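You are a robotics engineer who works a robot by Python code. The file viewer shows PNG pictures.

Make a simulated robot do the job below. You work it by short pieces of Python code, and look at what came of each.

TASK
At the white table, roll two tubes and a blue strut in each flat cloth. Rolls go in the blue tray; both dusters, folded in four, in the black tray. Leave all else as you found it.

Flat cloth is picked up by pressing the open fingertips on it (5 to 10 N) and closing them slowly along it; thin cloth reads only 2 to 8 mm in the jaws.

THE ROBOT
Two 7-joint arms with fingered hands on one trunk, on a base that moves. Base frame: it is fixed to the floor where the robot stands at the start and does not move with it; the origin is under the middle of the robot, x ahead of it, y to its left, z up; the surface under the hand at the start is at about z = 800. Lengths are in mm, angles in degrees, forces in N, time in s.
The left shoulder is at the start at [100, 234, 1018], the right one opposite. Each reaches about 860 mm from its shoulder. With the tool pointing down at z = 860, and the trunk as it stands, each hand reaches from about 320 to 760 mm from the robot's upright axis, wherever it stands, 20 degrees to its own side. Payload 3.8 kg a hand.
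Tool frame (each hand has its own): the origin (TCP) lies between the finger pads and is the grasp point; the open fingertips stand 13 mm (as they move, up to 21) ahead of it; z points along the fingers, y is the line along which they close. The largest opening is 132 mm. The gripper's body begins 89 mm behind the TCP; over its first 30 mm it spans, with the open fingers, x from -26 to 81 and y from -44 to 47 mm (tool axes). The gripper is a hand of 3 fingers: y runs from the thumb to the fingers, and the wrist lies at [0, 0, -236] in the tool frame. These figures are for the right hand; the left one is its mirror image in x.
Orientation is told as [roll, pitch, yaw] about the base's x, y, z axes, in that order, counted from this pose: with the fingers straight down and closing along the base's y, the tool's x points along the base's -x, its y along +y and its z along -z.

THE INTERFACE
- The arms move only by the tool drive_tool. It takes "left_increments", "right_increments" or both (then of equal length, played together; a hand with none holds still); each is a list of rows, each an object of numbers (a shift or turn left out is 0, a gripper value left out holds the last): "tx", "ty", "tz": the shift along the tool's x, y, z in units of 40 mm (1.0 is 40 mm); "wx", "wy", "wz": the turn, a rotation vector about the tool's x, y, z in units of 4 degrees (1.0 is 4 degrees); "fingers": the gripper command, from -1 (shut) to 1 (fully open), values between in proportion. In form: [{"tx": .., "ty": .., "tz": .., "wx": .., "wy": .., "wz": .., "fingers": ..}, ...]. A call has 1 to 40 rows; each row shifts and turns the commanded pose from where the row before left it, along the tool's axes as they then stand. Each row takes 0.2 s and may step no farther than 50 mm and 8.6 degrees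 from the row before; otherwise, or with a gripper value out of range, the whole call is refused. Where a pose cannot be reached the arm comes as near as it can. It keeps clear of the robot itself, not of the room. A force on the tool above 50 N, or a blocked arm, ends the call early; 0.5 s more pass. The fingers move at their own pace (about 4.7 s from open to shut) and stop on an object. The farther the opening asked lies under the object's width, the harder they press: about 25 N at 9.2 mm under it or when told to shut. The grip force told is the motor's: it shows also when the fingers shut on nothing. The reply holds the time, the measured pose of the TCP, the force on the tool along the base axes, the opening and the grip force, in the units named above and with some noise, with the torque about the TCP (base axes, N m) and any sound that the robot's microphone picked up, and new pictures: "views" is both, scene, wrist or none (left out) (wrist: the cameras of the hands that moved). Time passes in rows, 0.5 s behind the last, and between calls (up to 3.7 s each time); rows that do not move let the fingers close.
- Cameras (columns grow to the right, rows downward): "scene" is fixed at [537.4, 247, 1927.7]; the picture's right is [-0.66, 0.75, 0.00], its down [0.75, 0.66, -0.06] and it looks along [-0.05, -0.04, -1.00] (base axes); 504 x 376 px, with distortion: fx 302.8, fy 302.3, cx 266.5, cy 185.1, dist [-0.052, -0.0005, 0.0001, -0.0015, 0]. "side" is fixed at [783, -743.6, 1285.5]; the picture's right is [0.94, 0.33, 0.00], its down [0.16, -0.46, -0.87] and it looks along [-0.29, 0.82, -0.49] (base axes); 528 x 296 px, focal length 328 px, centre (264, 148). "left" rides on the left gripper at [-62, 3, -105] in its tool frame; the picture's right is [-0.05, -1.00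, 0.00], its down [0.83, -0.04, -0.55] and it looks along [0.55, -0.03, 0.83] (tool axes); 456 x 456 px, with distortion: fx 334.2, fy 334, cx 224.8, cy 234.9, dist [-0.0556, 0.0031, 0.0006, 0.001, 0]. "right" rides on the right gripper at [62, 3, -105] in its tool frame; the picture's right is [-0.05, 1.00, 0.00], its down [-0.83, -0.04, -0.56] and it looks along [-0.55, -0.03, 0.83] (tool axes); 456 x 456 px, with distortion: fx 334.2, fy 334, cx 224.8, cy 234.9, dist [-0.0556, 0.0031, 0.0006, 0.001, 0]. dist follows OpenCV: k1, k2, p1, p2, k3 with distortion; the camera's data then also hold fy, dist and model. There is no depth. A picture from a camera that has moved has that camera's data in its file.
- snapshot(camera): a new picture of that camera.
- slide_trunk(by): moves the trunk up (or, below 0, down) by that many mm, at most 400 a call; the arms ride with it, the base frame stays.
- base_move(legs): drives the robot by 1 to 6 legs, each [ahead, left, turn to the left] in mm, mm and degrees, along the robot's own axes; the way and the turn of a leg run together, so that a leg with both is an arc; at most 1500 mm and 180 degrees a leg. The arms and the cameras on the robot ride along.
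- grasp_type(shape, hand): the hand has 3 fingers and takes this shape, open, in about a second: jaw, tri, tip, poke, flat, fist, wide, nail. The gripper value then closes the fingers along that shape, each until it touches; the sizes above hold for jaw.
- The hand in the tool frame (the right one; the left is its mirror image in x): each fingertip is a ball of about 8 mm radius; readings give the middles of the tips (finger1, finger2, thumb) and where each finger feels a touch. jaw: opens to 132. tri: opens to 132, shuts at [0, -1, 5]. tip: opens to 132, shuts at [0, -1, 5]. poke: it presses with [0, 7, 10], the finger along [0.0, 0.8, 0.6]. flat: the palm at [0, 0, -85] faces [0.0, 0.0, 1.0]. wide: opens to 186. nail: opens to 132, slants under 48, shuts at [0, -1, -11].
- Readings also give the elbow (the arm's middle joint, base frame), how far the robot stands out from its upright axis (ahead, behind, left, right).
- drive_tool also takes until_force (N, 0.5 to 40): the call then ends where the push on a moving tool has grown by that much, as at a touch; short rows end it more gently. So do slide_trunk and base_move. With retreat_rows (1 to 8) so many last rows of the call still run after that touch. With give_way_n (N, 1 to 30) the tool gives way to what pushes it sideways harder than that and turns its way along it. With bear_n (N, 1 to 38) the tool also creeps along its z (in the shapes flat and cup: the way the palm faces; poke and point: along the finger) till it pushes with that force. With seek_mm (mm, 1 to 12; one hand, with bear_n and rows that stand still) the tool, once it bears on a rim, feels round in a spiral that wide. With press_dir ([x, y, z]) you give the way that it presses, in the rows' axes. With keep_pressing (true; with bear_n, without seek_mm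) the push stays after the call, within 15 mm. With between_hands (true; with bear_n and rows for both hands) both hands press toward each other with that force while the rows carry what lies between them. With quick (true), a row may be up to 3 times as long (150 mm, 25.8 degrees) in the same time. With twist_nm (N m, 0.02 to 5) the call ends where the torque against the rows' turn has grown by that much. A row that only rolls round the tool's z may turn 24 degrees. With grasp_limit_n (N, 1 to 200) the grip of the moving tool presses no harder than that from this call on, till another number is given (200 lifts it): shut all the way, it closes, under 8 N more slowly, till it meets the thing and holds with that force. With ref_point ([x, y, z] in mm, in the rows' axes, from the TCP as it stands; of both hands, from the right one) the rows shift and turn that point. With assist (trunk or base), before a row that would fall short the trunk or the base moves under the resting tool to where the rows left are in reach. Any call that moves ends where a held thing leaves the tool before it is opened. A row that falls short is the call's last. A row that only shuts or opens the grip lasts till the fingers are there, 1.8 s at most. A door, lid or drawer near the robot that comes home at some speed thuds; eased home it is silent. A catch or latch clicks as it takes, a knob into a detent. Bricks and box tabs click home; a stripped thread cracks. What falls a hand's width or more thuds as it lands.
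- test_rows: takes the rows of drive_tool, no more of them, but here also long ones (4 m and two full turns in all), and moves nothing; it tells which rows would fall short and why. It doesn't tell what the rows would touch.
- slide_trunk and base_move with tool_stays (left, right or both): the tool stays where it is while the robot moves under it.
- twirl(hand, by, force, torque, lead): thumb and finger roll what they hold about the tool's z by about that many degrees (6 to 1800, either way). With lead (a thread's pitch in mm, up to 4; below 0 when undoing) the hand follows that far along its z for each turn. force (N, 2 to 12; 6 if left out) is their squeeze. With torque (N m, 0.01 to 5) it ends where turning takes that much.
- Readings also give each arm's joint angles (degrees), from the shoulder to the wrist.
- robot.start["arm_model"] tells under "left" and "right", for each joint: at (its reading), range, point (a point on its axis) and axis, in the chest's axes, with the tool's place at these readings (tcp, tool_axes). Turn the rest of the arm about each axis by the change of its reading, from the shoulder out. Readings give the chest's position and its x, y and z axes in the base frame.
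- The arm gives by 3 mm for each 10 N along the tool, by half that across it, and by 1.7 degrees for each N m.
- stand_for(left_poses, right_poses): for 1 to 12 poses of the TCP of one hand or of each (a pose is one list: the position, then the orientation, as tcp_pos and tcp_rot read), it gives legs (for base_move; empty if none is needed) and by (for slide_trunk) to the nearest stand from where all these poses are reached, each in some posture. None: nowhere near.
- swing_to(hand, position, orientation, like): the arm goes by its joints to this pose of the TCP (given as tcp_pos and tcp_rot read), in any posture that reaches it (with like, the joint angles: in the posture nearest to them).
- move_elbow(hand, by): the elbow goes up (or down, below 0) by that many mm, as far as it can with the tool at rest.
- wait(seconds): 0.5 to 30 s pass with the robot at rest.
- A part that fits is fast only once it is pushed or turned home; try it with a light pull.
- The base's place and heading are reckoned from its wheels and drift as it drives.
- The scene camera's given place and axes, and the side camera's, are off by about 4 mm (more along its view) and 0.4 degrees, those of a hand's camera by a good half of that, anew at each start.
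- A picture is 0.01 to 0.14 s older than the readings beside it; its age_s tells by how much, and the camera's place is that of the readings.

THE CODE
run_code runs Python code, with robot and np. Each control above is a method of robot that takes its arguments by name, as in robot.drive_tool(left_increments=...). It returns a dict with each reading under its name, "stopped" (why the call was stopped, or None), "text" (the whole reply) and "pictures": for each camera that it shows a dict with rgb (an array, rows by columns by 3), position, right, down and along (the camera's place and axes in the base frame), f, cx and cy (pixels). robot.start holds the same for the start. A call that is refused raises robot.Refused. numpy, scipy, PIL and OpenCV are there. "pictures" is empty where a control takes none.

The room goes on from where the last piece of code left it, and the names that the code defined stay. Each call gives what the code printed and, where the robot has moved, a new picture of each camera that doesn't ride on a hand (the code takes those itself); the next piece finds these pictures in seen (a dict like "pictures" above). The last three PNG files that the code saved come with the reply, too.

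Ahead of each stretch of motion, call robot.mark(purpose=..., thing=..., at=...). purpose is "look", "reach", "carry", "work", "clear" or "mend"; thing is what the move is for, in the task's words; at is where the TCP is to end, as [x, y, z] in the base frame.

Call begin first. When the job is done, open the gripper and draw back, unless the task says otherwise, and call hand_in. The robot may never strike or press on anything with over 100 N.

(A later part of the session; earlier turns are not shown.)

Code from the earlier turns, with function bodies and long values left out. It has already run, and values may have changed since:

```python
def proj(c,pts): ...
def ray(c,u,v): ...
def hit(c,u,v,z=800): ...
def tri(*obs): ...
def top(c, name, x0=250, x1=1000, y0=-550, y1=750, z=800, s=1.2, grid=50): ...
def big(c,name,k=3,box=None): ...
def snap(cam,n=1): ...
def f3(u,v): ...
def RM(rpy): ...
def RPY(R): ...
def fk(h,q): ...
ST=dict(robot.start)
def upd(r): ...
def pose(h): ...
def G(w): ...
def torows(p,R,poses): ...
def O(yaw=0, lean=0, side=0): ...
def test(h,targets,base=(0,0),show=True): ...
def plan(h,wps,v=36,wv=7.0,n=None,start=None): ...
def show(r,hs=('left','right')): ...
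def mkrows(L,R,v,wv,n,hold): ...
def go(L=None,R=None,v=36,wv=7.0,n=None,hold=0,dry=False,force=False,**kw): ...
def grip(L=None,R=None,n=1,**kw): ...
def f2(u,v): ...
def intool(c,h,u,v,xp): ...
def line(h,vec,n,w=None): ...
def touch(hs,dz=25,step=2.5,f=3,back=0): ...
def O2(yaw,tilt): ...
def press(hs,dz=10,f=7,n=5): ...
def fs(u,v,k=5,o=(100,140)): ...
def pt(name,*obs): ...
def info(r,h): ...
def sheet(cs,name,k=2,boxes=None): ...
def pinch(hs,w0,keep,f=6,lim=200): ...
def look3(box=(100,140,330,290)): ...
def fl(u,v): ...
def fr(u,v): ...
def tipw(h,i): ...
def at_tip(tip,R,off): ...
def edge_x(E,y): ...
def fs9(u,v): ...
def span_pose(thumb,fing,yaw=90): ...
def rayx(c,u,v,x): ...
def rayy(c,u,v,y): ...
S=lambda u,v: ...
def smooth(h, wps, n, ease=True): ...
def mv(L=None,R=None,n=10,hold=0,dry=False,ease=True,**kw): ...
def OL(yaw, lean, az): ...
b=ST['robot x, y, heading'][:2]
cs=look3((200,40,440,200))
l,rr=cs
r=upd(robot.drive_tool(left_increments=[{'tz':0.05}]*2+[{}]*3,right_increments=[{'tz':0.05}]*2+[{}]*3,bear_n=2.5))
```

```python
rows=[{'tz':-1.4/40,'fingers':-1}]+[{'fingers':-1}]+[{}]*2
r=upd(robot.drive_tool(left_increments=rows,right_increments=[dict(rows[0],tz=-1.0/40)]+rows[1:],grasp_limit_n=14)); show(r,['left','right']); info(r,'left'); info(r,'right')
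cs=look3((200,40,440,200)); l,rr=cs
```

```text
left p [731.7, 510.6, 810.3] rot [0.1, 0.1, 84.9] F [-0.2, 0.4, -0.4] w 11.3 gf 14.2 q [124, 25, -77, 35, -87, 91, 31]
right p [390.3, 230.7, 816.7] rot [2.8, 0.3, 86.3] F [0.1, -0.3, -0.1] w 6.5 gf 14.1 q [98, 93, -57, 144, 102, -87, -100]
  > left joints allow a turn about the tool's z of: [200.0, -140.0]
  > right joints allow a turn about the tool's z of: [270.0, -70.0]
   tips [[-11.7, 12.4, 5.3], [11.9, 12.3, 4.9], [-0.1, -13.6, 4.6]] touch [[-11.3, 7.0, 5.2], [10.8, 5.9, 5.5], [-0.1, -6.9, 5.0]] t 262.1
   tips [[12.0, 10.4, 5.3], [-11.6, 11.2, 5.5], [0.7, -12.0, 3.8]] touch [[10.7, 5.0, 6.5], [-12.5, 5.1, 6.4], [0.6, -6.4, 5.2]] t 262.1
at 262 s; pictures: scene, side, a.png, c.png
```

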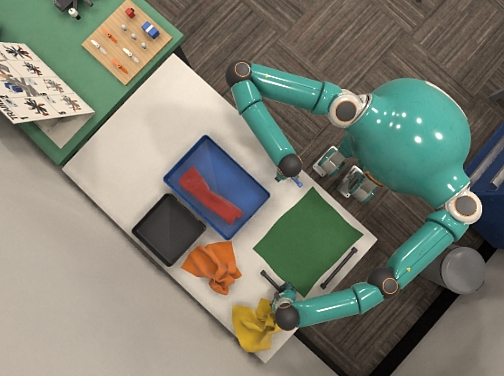

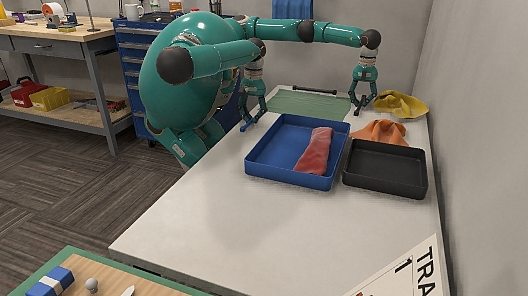

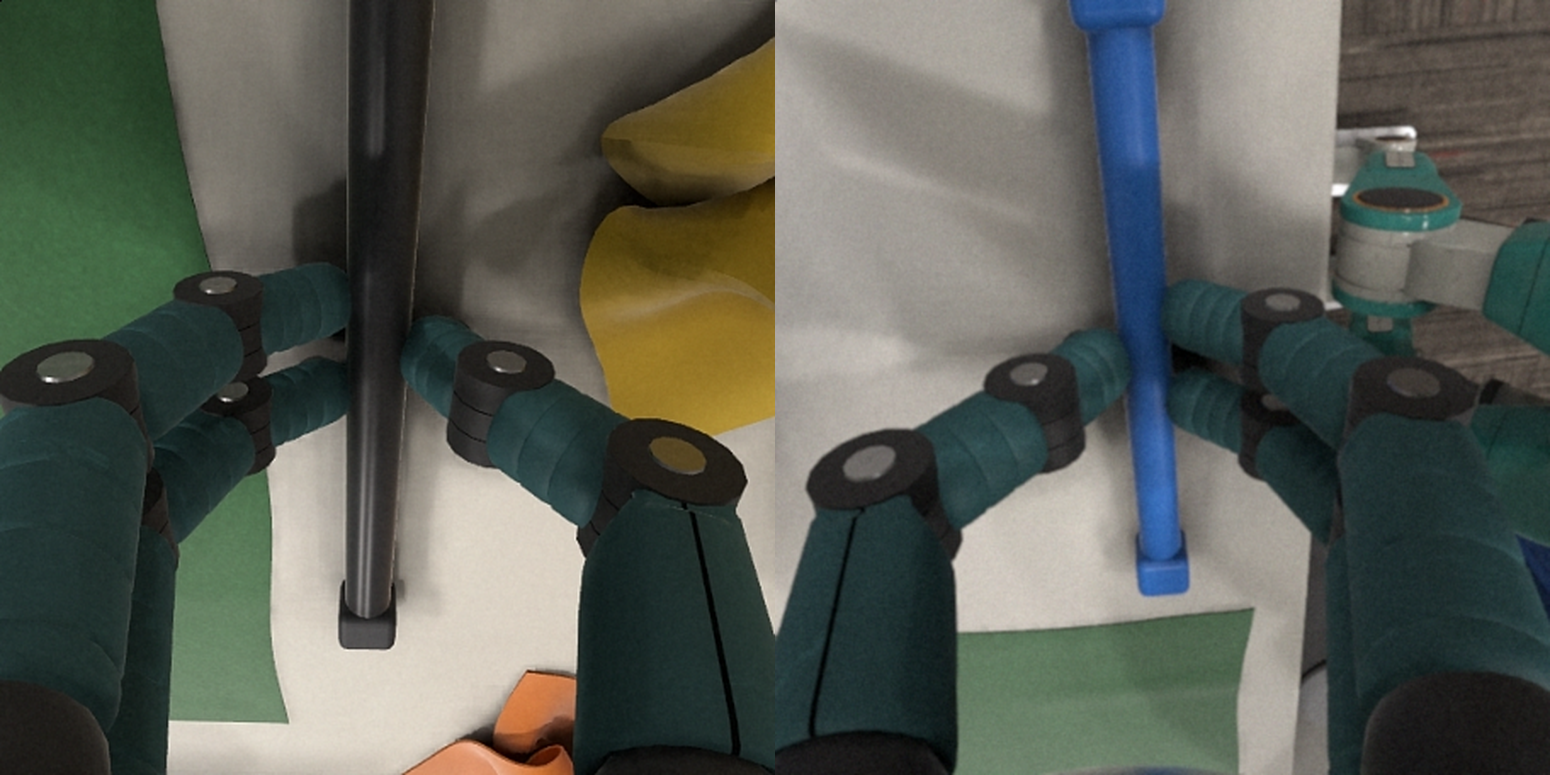

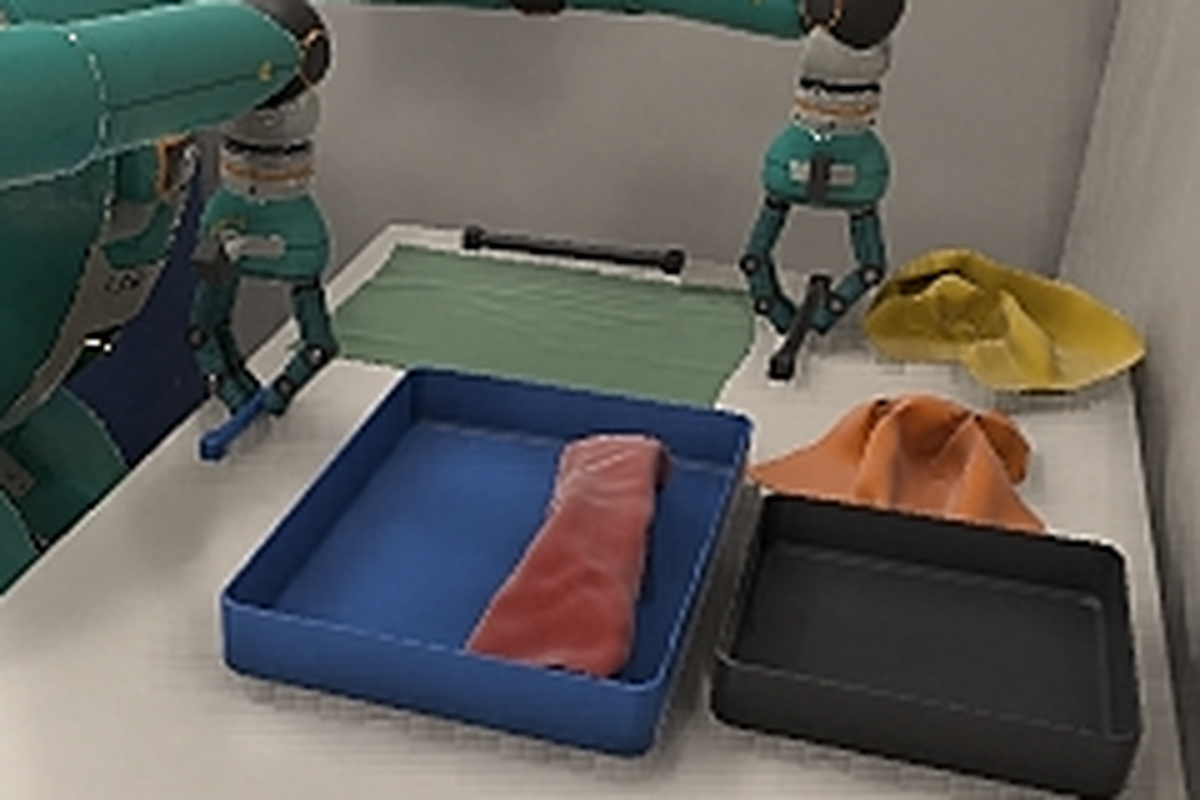

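```python
robot.mark(purpose="carry",thing="first tube onto the green cloth",at=[510,473,813])
mv(L=[([728,510,835],O(85)),([640,492,858],O(86.5)),([525,475,845],O(88)),([510,473,820],O(88))],
   R=[([391,231,845],O(86.3,-2.5)),([410,265,862],O(87,-1))],n=12)
r=touch(['left'],dz=12,step=2,f=2); info(r,'left')
cs=look3((200,40,440,200)); l,rr=cs
top(l,'b.png',360,720,320,620,z=799,s=3,grid=20)
```

```text
left p [510.7, 473.3, 819.5] rot [-0.1, -0.2, 88.0] F [0.0, 0.4, -0.5] w 11.3 gf 13.9 q [121, 44, -75, 105, -85, 90, 86]
right p [409.8, 264.9, 862.3] rot [1.2, -0.2, 86.7] F [-0.2, -0.3, -0.4] w 6.7 gf 14.1 q [106, 85, -53, 139, 108, -94, -95]
  > left joints allow a turn about the tool's z of: [250.0, -90.0]
  > right joints allow a turn about the tool's z of: [270.0, -80.0]
STOPPED stopped in row 6 (left hand): the force on the tool changed by as much as was asked; the commanded pose now lies on the row's line, as far along as the tool got
left p [510.9, 473.4, 810.7] rot [-0.1, -0.1, 88.0] F [0.0, 0.3, 0.7] w 11.5 gf 13.9 q [120, 43, -75, 105, -86, 90, 86]
  > left joints allow a turn about the tool's z of: [250.0, -80.0]
  > stopped in row 6 (left hand): the force on the tool changed by as much as was asked; the commanded pose now lies on the row's line, as far along as the tool got
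   tips [[-11.7, 12.4, 5.3], [11.9, 12.3, 4.9], [0.0, -13.5, 2.9]] touch [[-12.3, 6.8, 4.9], [11.4, 5.4, 5.2], [0.1, -8.2, 3.9]] t 266.7
at 267 s; pictures: scene, side, a.png, c.png, b.png
```

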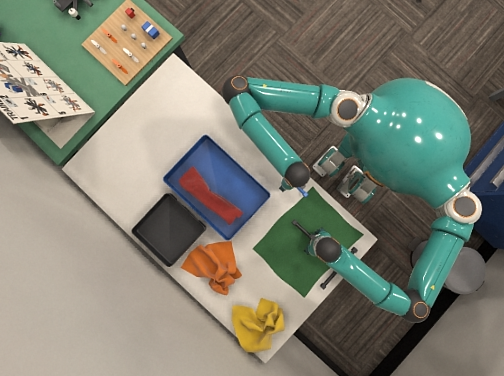

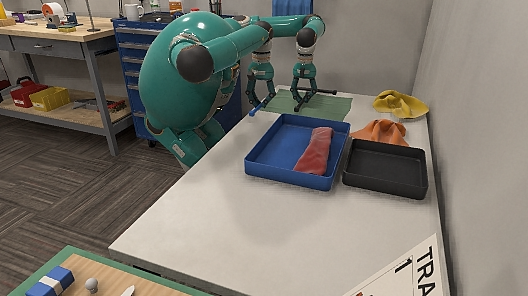

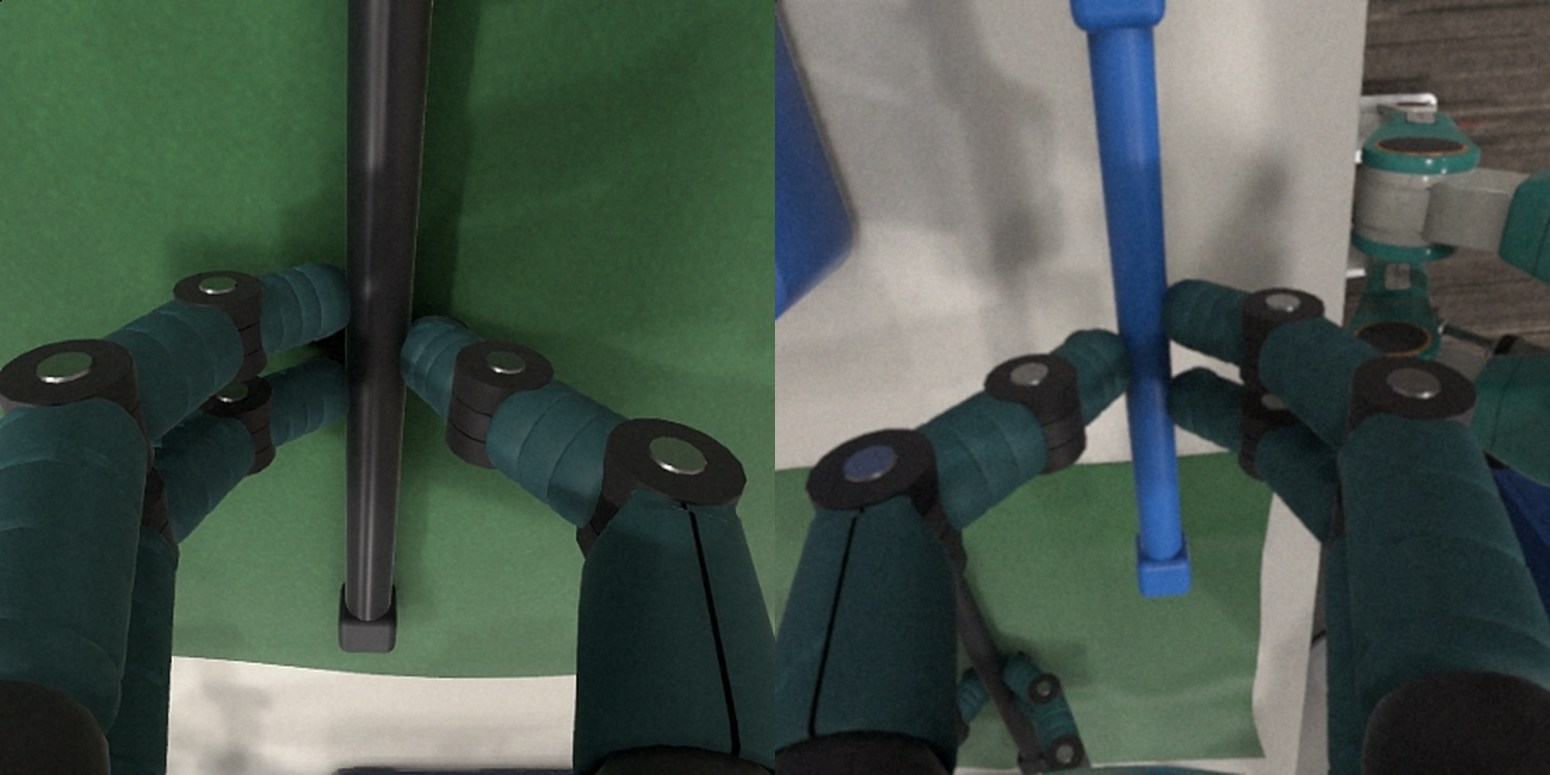

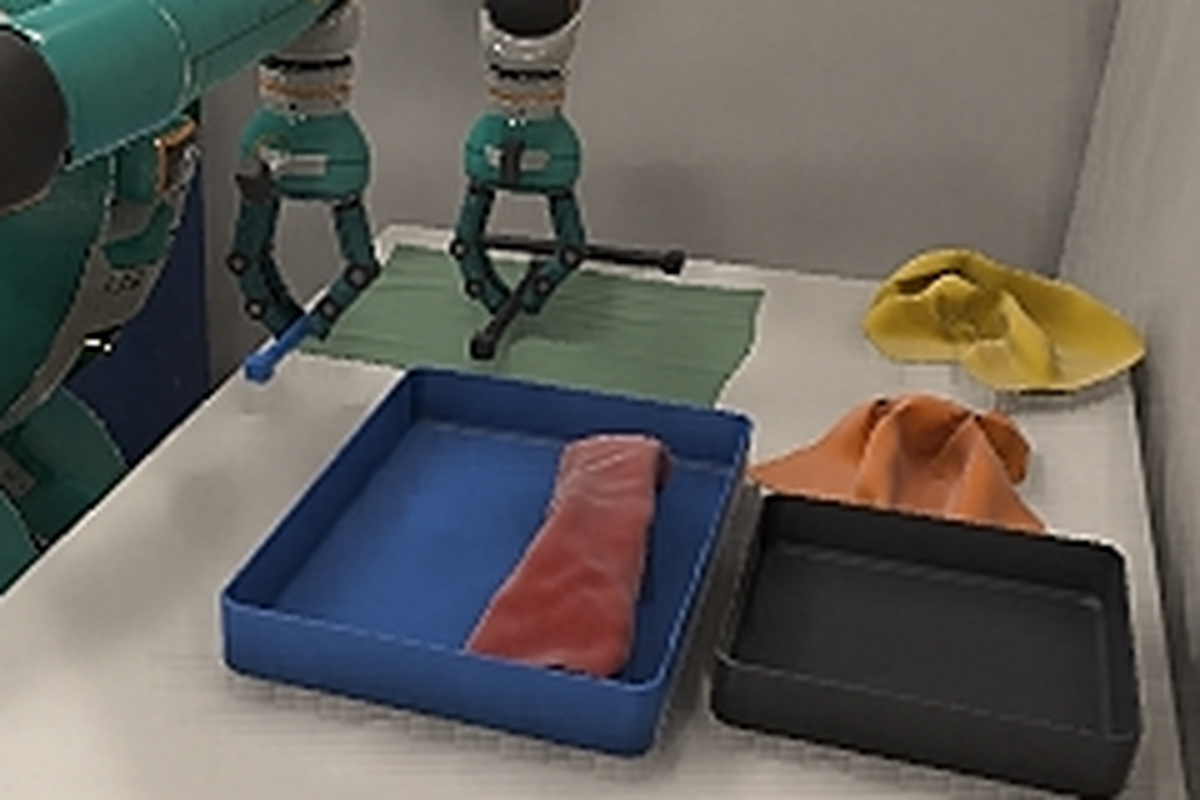

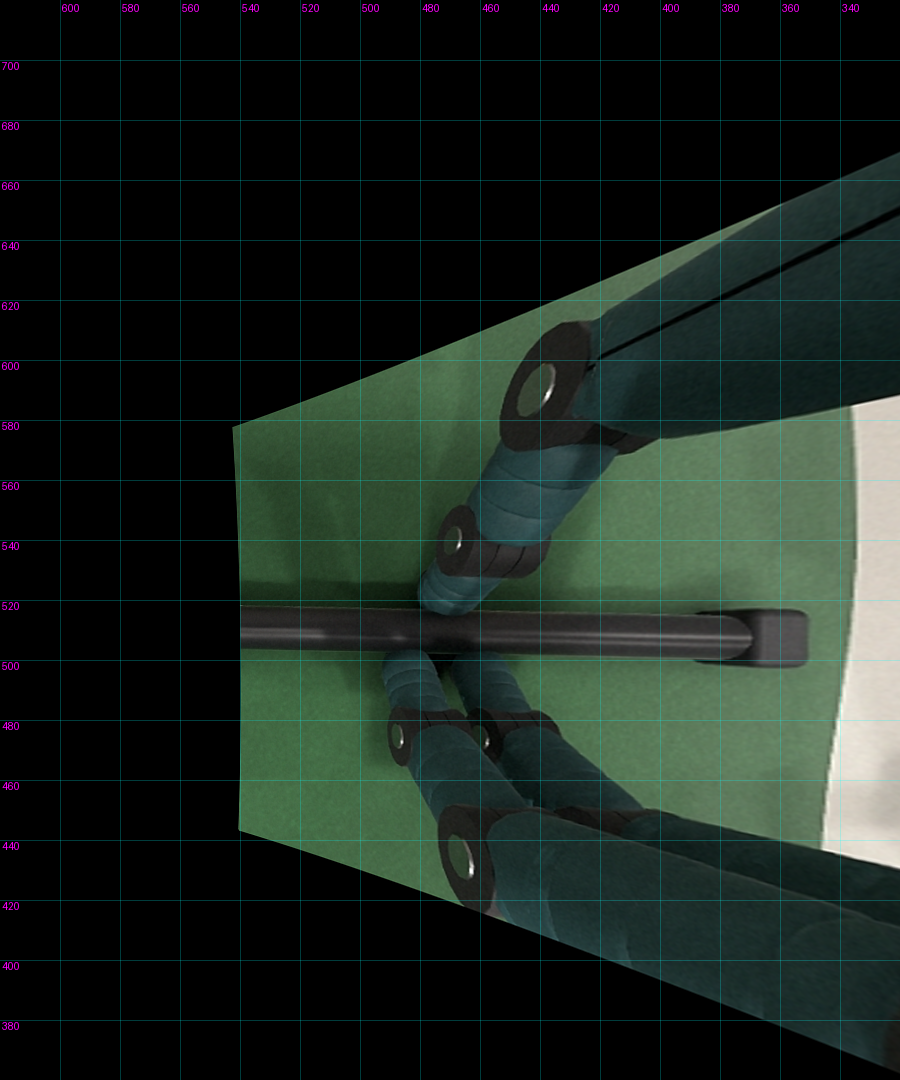

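```python
robot.mark(purpose="clear",thing="first tube",at=[511,473,850])
p,R=pose('left')
r=upd(robot.drive_tool(left_increments=torows(p,R,[(p+[0,0,1.0],R,24),(p+[0,0,2],R,24),(p+[0,0,4],R,24)])))
robot.mark(purpose="reach",thing="second tube (left hand); blue strut comes over the cloth (right hand)",at=[528,616,813])
mv(L=[([511,476,845],O(86),24),([520,560,868],O(40),24),([528,616.5,842],O(0),24)],
   R=[([440,320,866],O(88,0)),([488,415,852],O(88,0))],n=15)
cs=look3((200,40,440,200)); l,rr=cs
top(l,'b.png',400,660,560,680,z=807,s=4,grid=10); top(rr,'c.png',360,560,330,640,z=812,s=4,grid=10)
```

```text
left p [527.8, 616.2, 842.4] rot [-0.2, -0.2, 0.1] F [-0.3, 0.1, 0.0] w 24.4 gf 0.1 q [112, 66, -65, 114, -83, 95, -16]
right p [488.3, 415.3, 852.6] rot [-0.1, -0.2, 87.9] F [-0.1, -0.4, -0.9] w 6.7 gf 13.9 q [115, 52, -63, 115, 96, -99, -88]
  > left joints allow a turn about the tool's z of: [150.0, -190.0]
  > right joints allow a turn about the tool's z of: [260.0, -80.0]
at 271 s; pictures: scene, side, a.png, b.png, c.png
```

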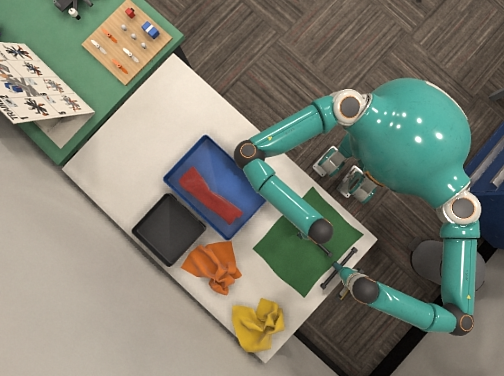

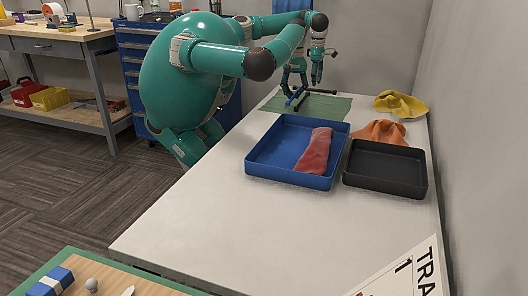

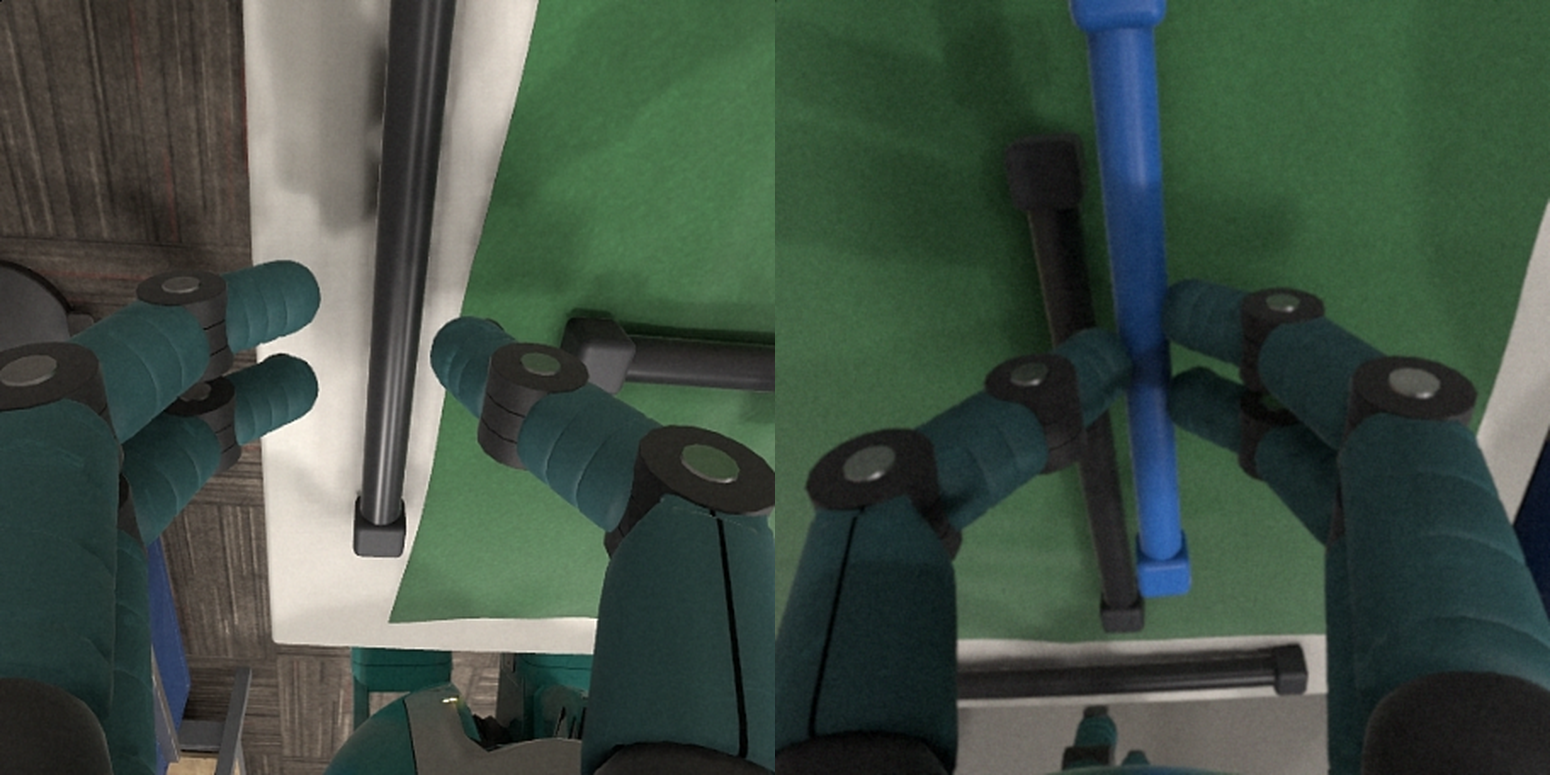

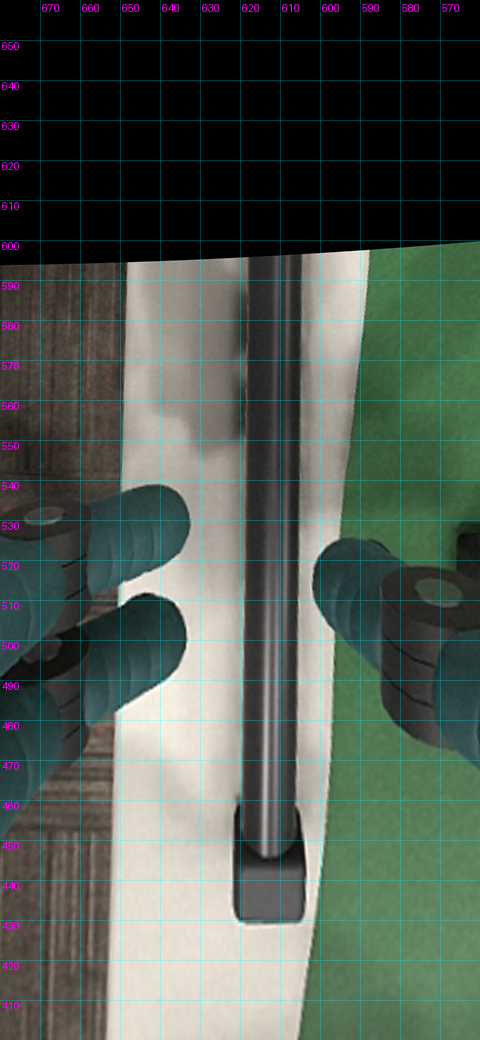

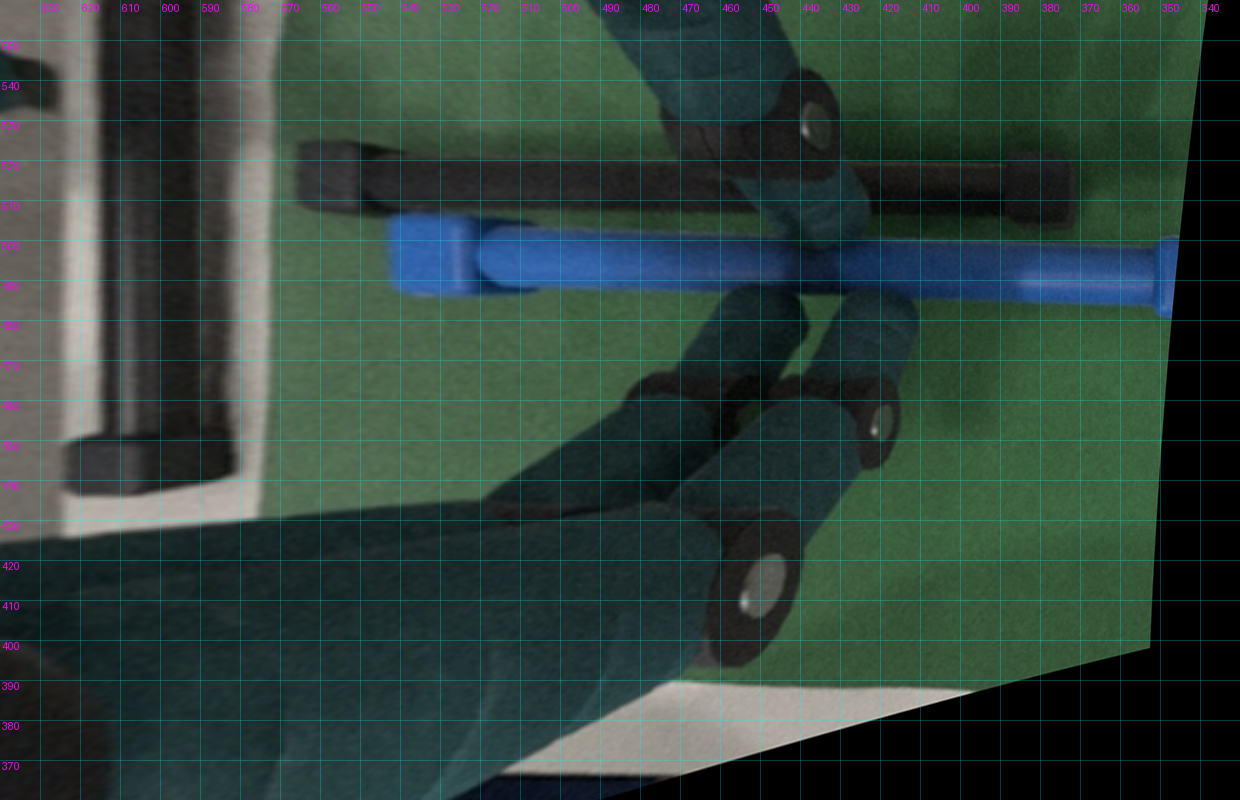

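```python
robot.mark(purpose="carry",thing="blue strut onto the green cloth (left hand reaches the second tube)",at=[486,467,821])
mv(L=[([532,612,832],O(-0.3),24),([532,612,813],O(-0.3),24)],
   R=[([485,460,842],O(89,6)),([486,467,821.5],O(89,7))],n=7)
info(ST,'left')
cs=look3((200,40,440,200)); l,rr=cs
```

```text
left p [532.3, 611.7, 813.0] rot [0.2, 0.2, -0.4] F [-0.4, 0.3, 0.0] w 24.4 gf 0.0 q [110, 65, -67, 113, -86, 93, -17]
right p [485.7, 466.6, 820.6] rot [-6.8, 0.2, 89.1] F [0.0, -0.3, -0.5] w 6.5 gf 13.8 q [116, 42, -68, 115, 86, -97, -81]
  > left joints allow a turn about the tool's z of: [150.0, -190.0]
  > right joints allow a turn about the tool's z of: [250.0, -90.0]
   tips [[-12.2, 20.1, 5.2], [12.2, 20.6, 5.6], [0.3, -20.9, 4.0]] touch [[-12.3, 6.8, 4.9], [11.4, 5.4, 5.2], [0.1, -8.2, 3.9]] t 273.0
at 273 s; pictures: scene, side, a.png, c.png
```

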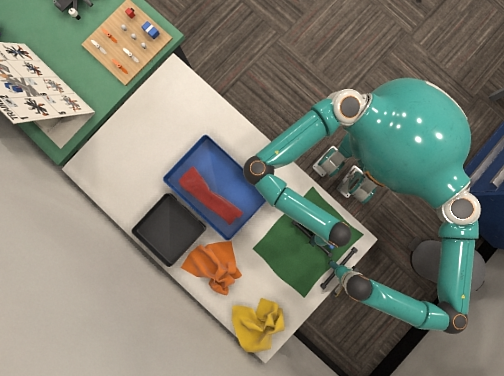

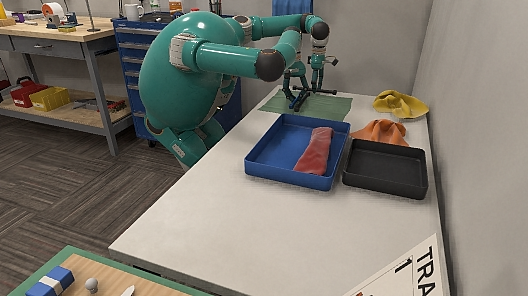

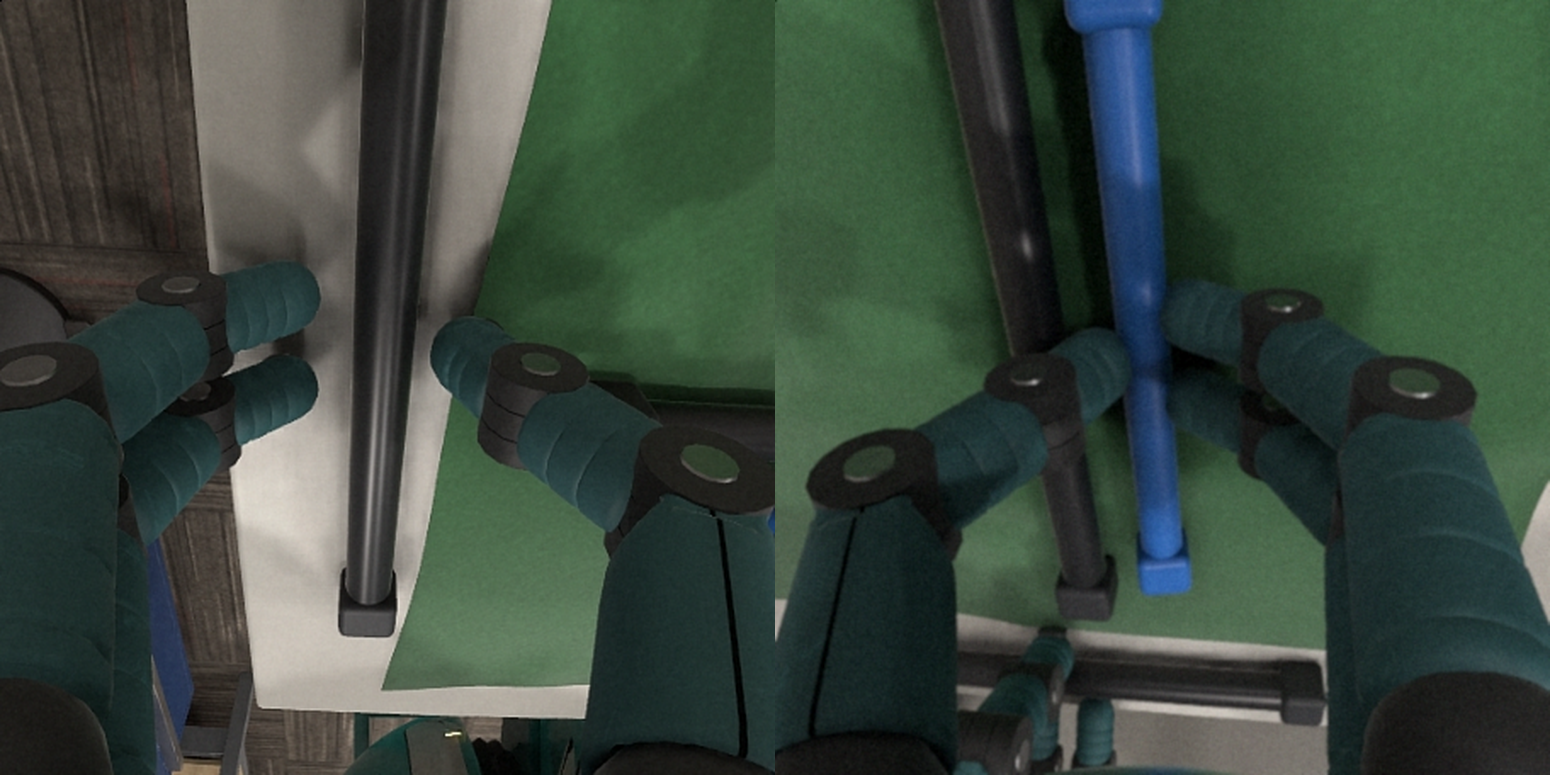

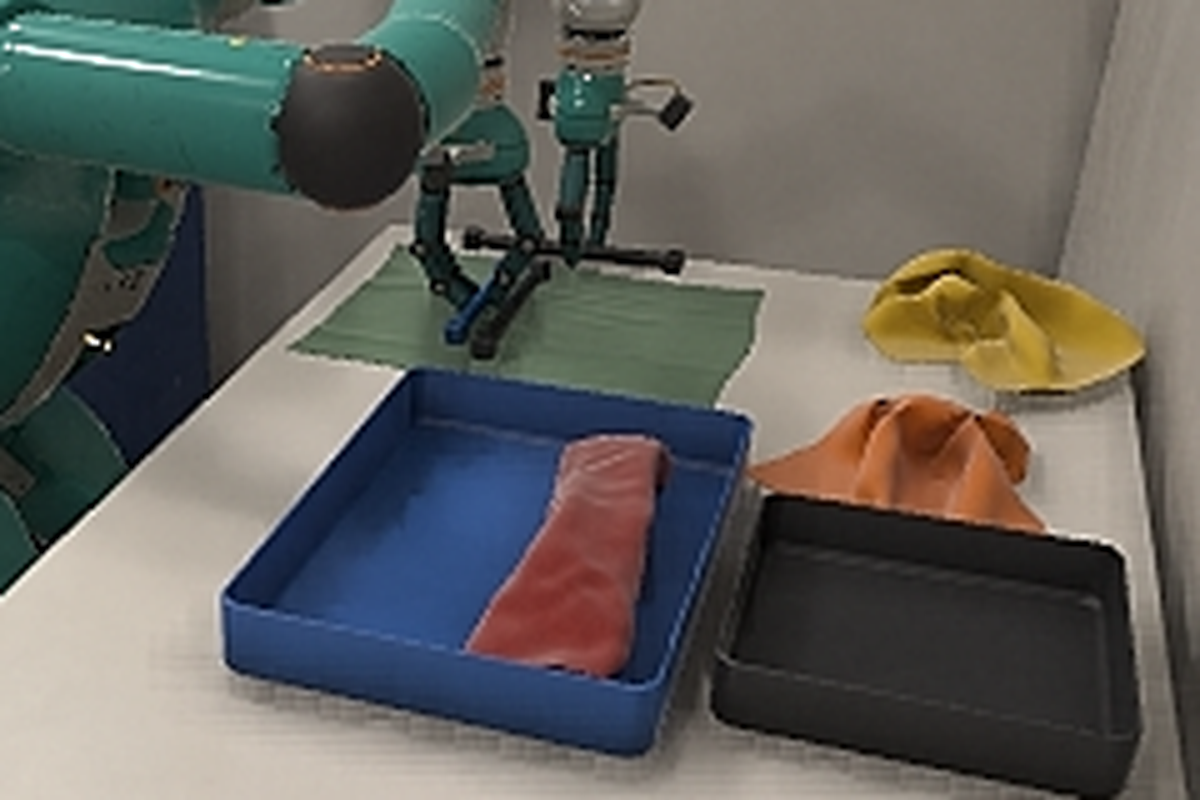

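```python
pl,Rl=pose('left'); pr,Rr=pose('right')
Lr=torows(pl,Rl,[(pl+[0,0,-1.4],Rl,None)])+[{'fingers':-1}]*2+[{}]*2
Rr_=torows(pr,Rr,[(pr+[0,0,-1.2],Rr,None),(pr+[-2,0,-1.2],Rr,17),(pr+[-3,0,-1],Rr,17)])+[{}]*2
r=upd(robot.drive_tool(left_increments=Lr,right_increments=Rr_,grasp_limit_n=14)); show(r,['left','right']); info(r,'left'); info(r,'right')
cs=look3((200,40,440,200)); l,rr=cs
top(rr,'b.png',360,560,330,640,z=812,s=4,grid=10)
```

```text
left p [532.2, 611.7, 812.1] rot [0.2, 0.2, -0.4] F [0.1, 0.2, 1.3] w 8.2 gf 14.3 q [110, 65, -67, 113, -86, 93, -17]
right p [483.1, 466.7, 819.6] rot [-6.9, 0.2, 89.1] F [0.0, -0.4, -0.3] w 15.1 gf 0.1 q [116, 42, -68, 116, 86, -97, -80]
  > left joints allow a turn about the tool's z of: [150.0, -190.0]
  > right joints allow a turn about the tool's z of: [250.0, -90.0]
   tips [[-12.6, 12.3, 4.2], [12.7, 11.7, 5.4], [-0.6, -12.5, 4.3]] touch [[-11.6, 7.1, 6.0], [11.0, 7.1, 5.5], [0.1, -7.4, 4.5]] t 274.4
   tips [[11.9, 16.7, 6.1], [-12.0, 16.2, 5.5], [-0.1, -16.9, 3.4]] touch None t 274.4
at 274 s; pictures: scene, side, a.png, c.png, b.png
```

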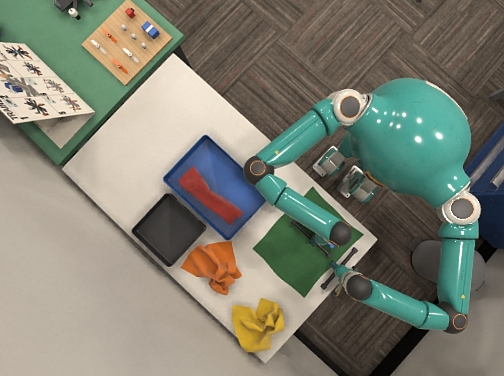

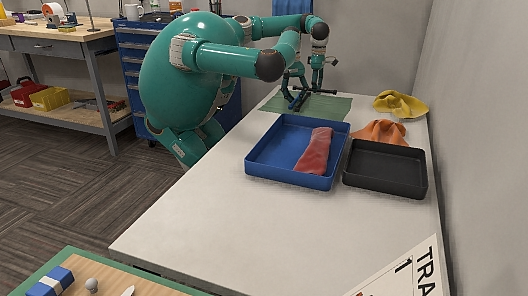

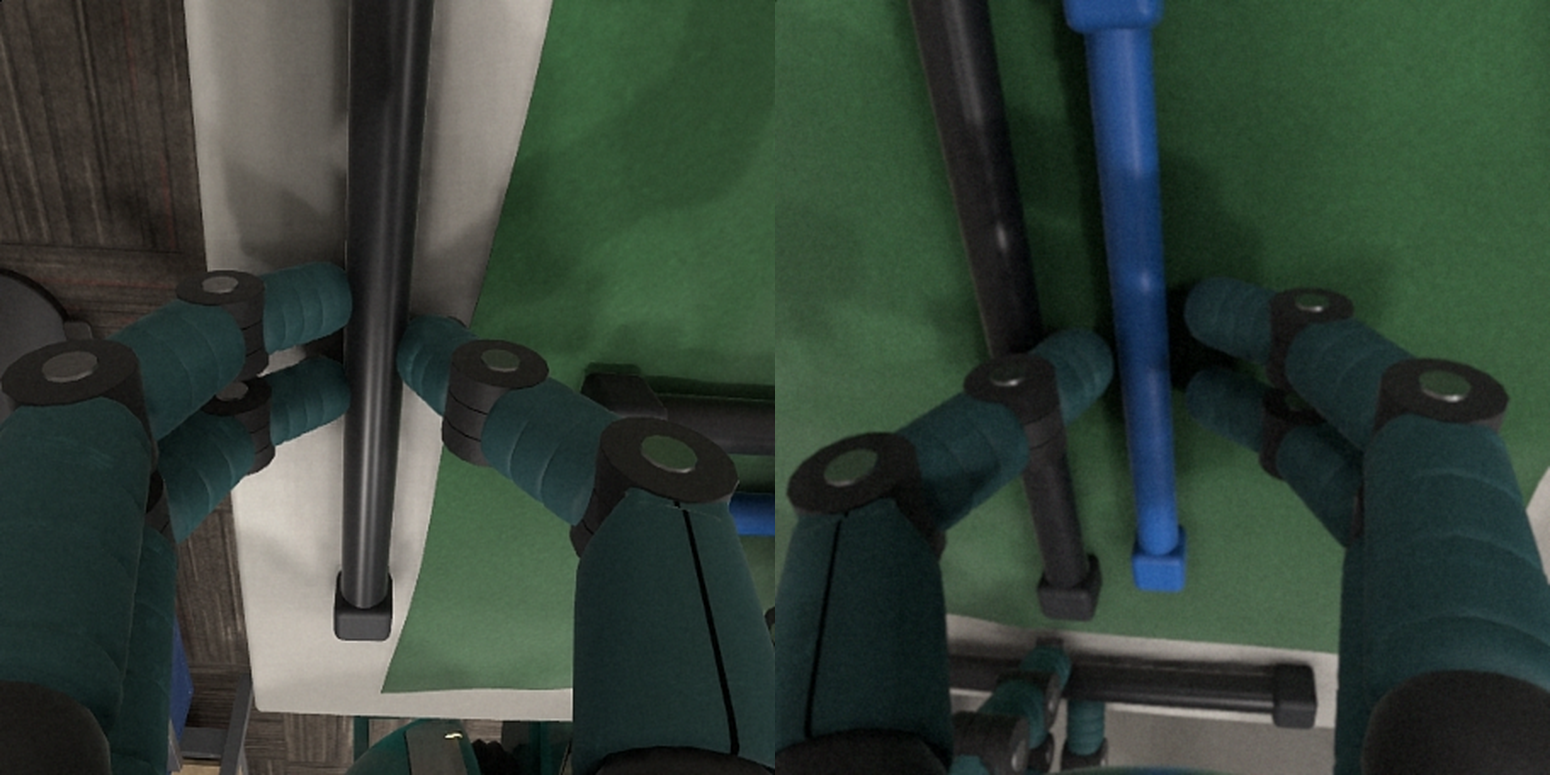

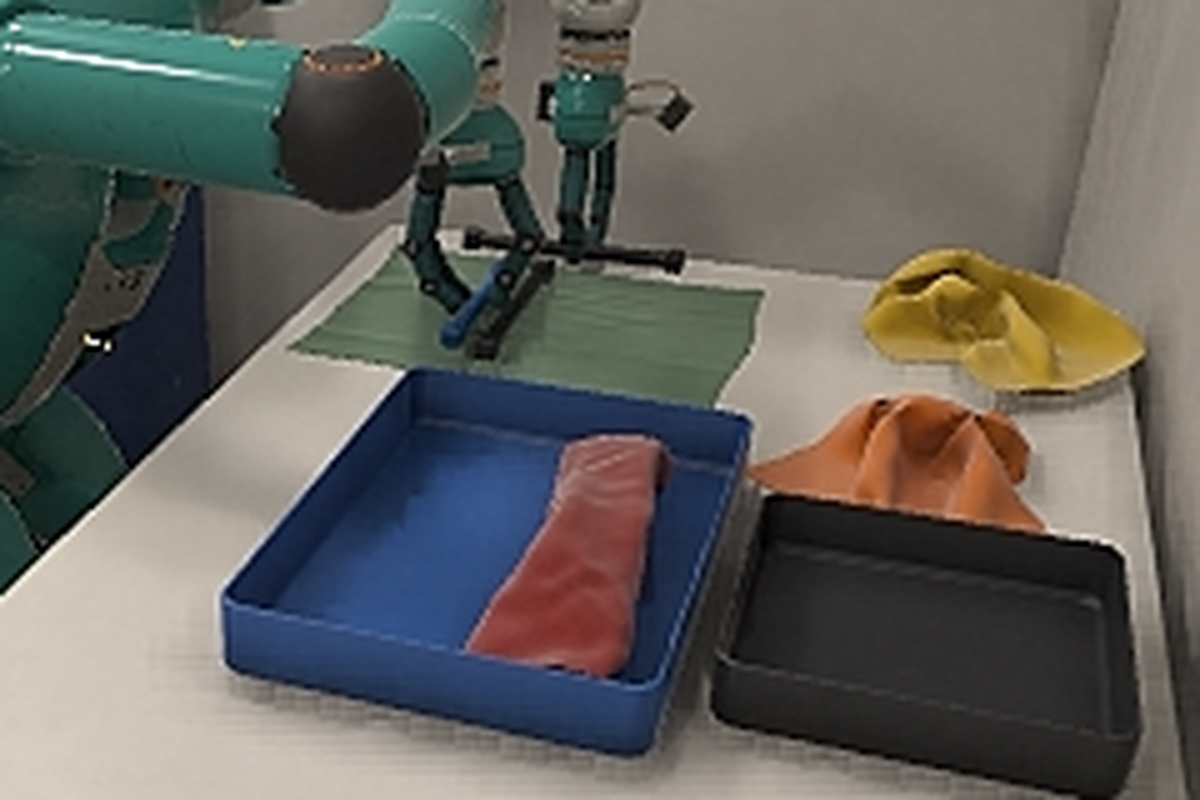

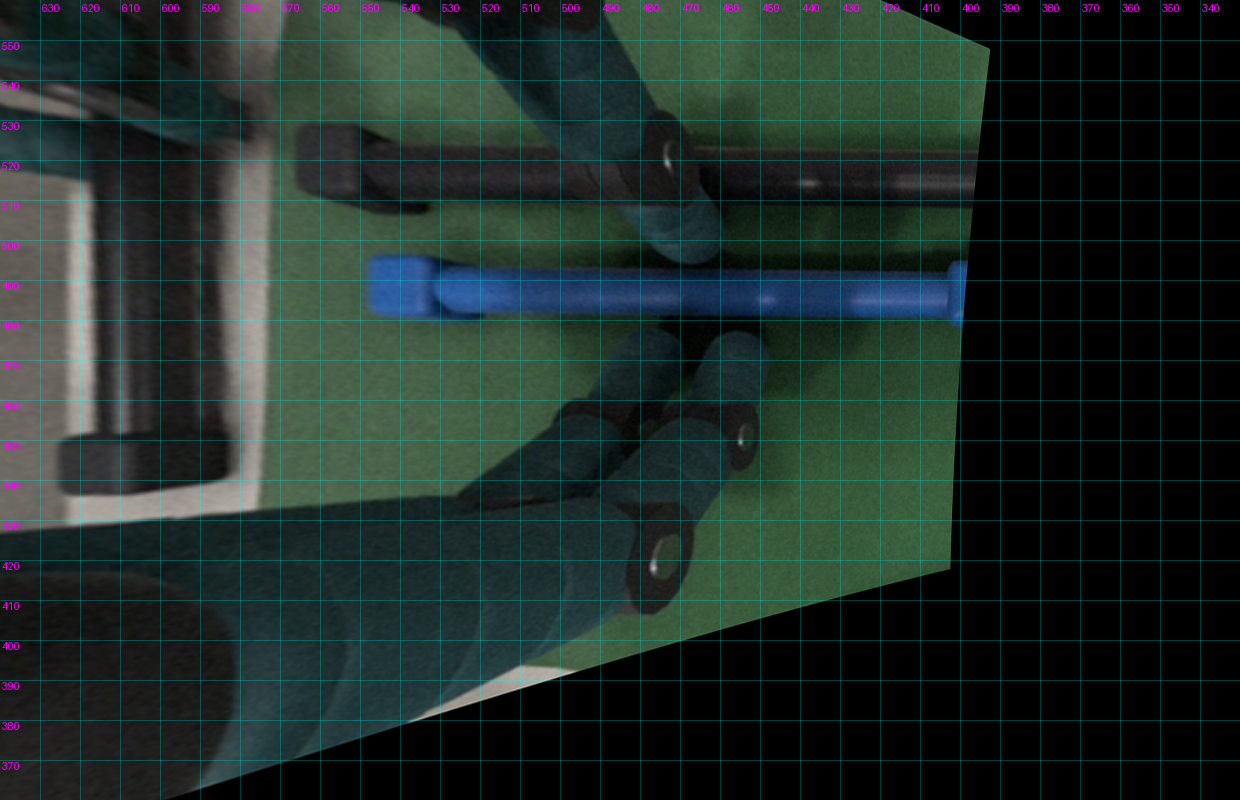

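```python
robot.mark(purpose="carry",thing="second tube onto the green cloth",at=[454,473,814])
mv(L=[([532,612,840],O(0)),([505,585,862],O(35,2)),([462,500,850],O(82,6)),([454.5,473,832],O(88.8,7)),([454.5,473,814.5],O(88.8,7))],
   R=[([481,466,845],O(89,7),17),([450,400,866],O(89,3),28),([416,345,852],O(89,0),28)],n=19)
cs=look3((200,40,440,200)); l,rr=cs
top(l,'b.png',360,560,330,640,z=807,s=4,grid=10)
```

```text
left p [454.1, 472.8, 814.0] rot [-7.4, 0.0, 88.7] F [-0.1, 0.2, 0.1] w 8.4 gf 14.3 q [120, 43, -74, 122, -92, 91, 103]
right p [415.5, 344.9, 851.7] rot [0.2, -0.2, 89.0] F [-0.3, 0.0, -0.1] w 26.5 gf 0.0 q [111, 66, -58, 136, 102, -97, -83]
  > left joints allow a turn about the tool's z of: [270.0, -70.0]
  > right joints allow a turn about the tool's z of: [260.0, -90.0]
at 279 s; pictures: scene, side, a.png, c.png, b.png
```

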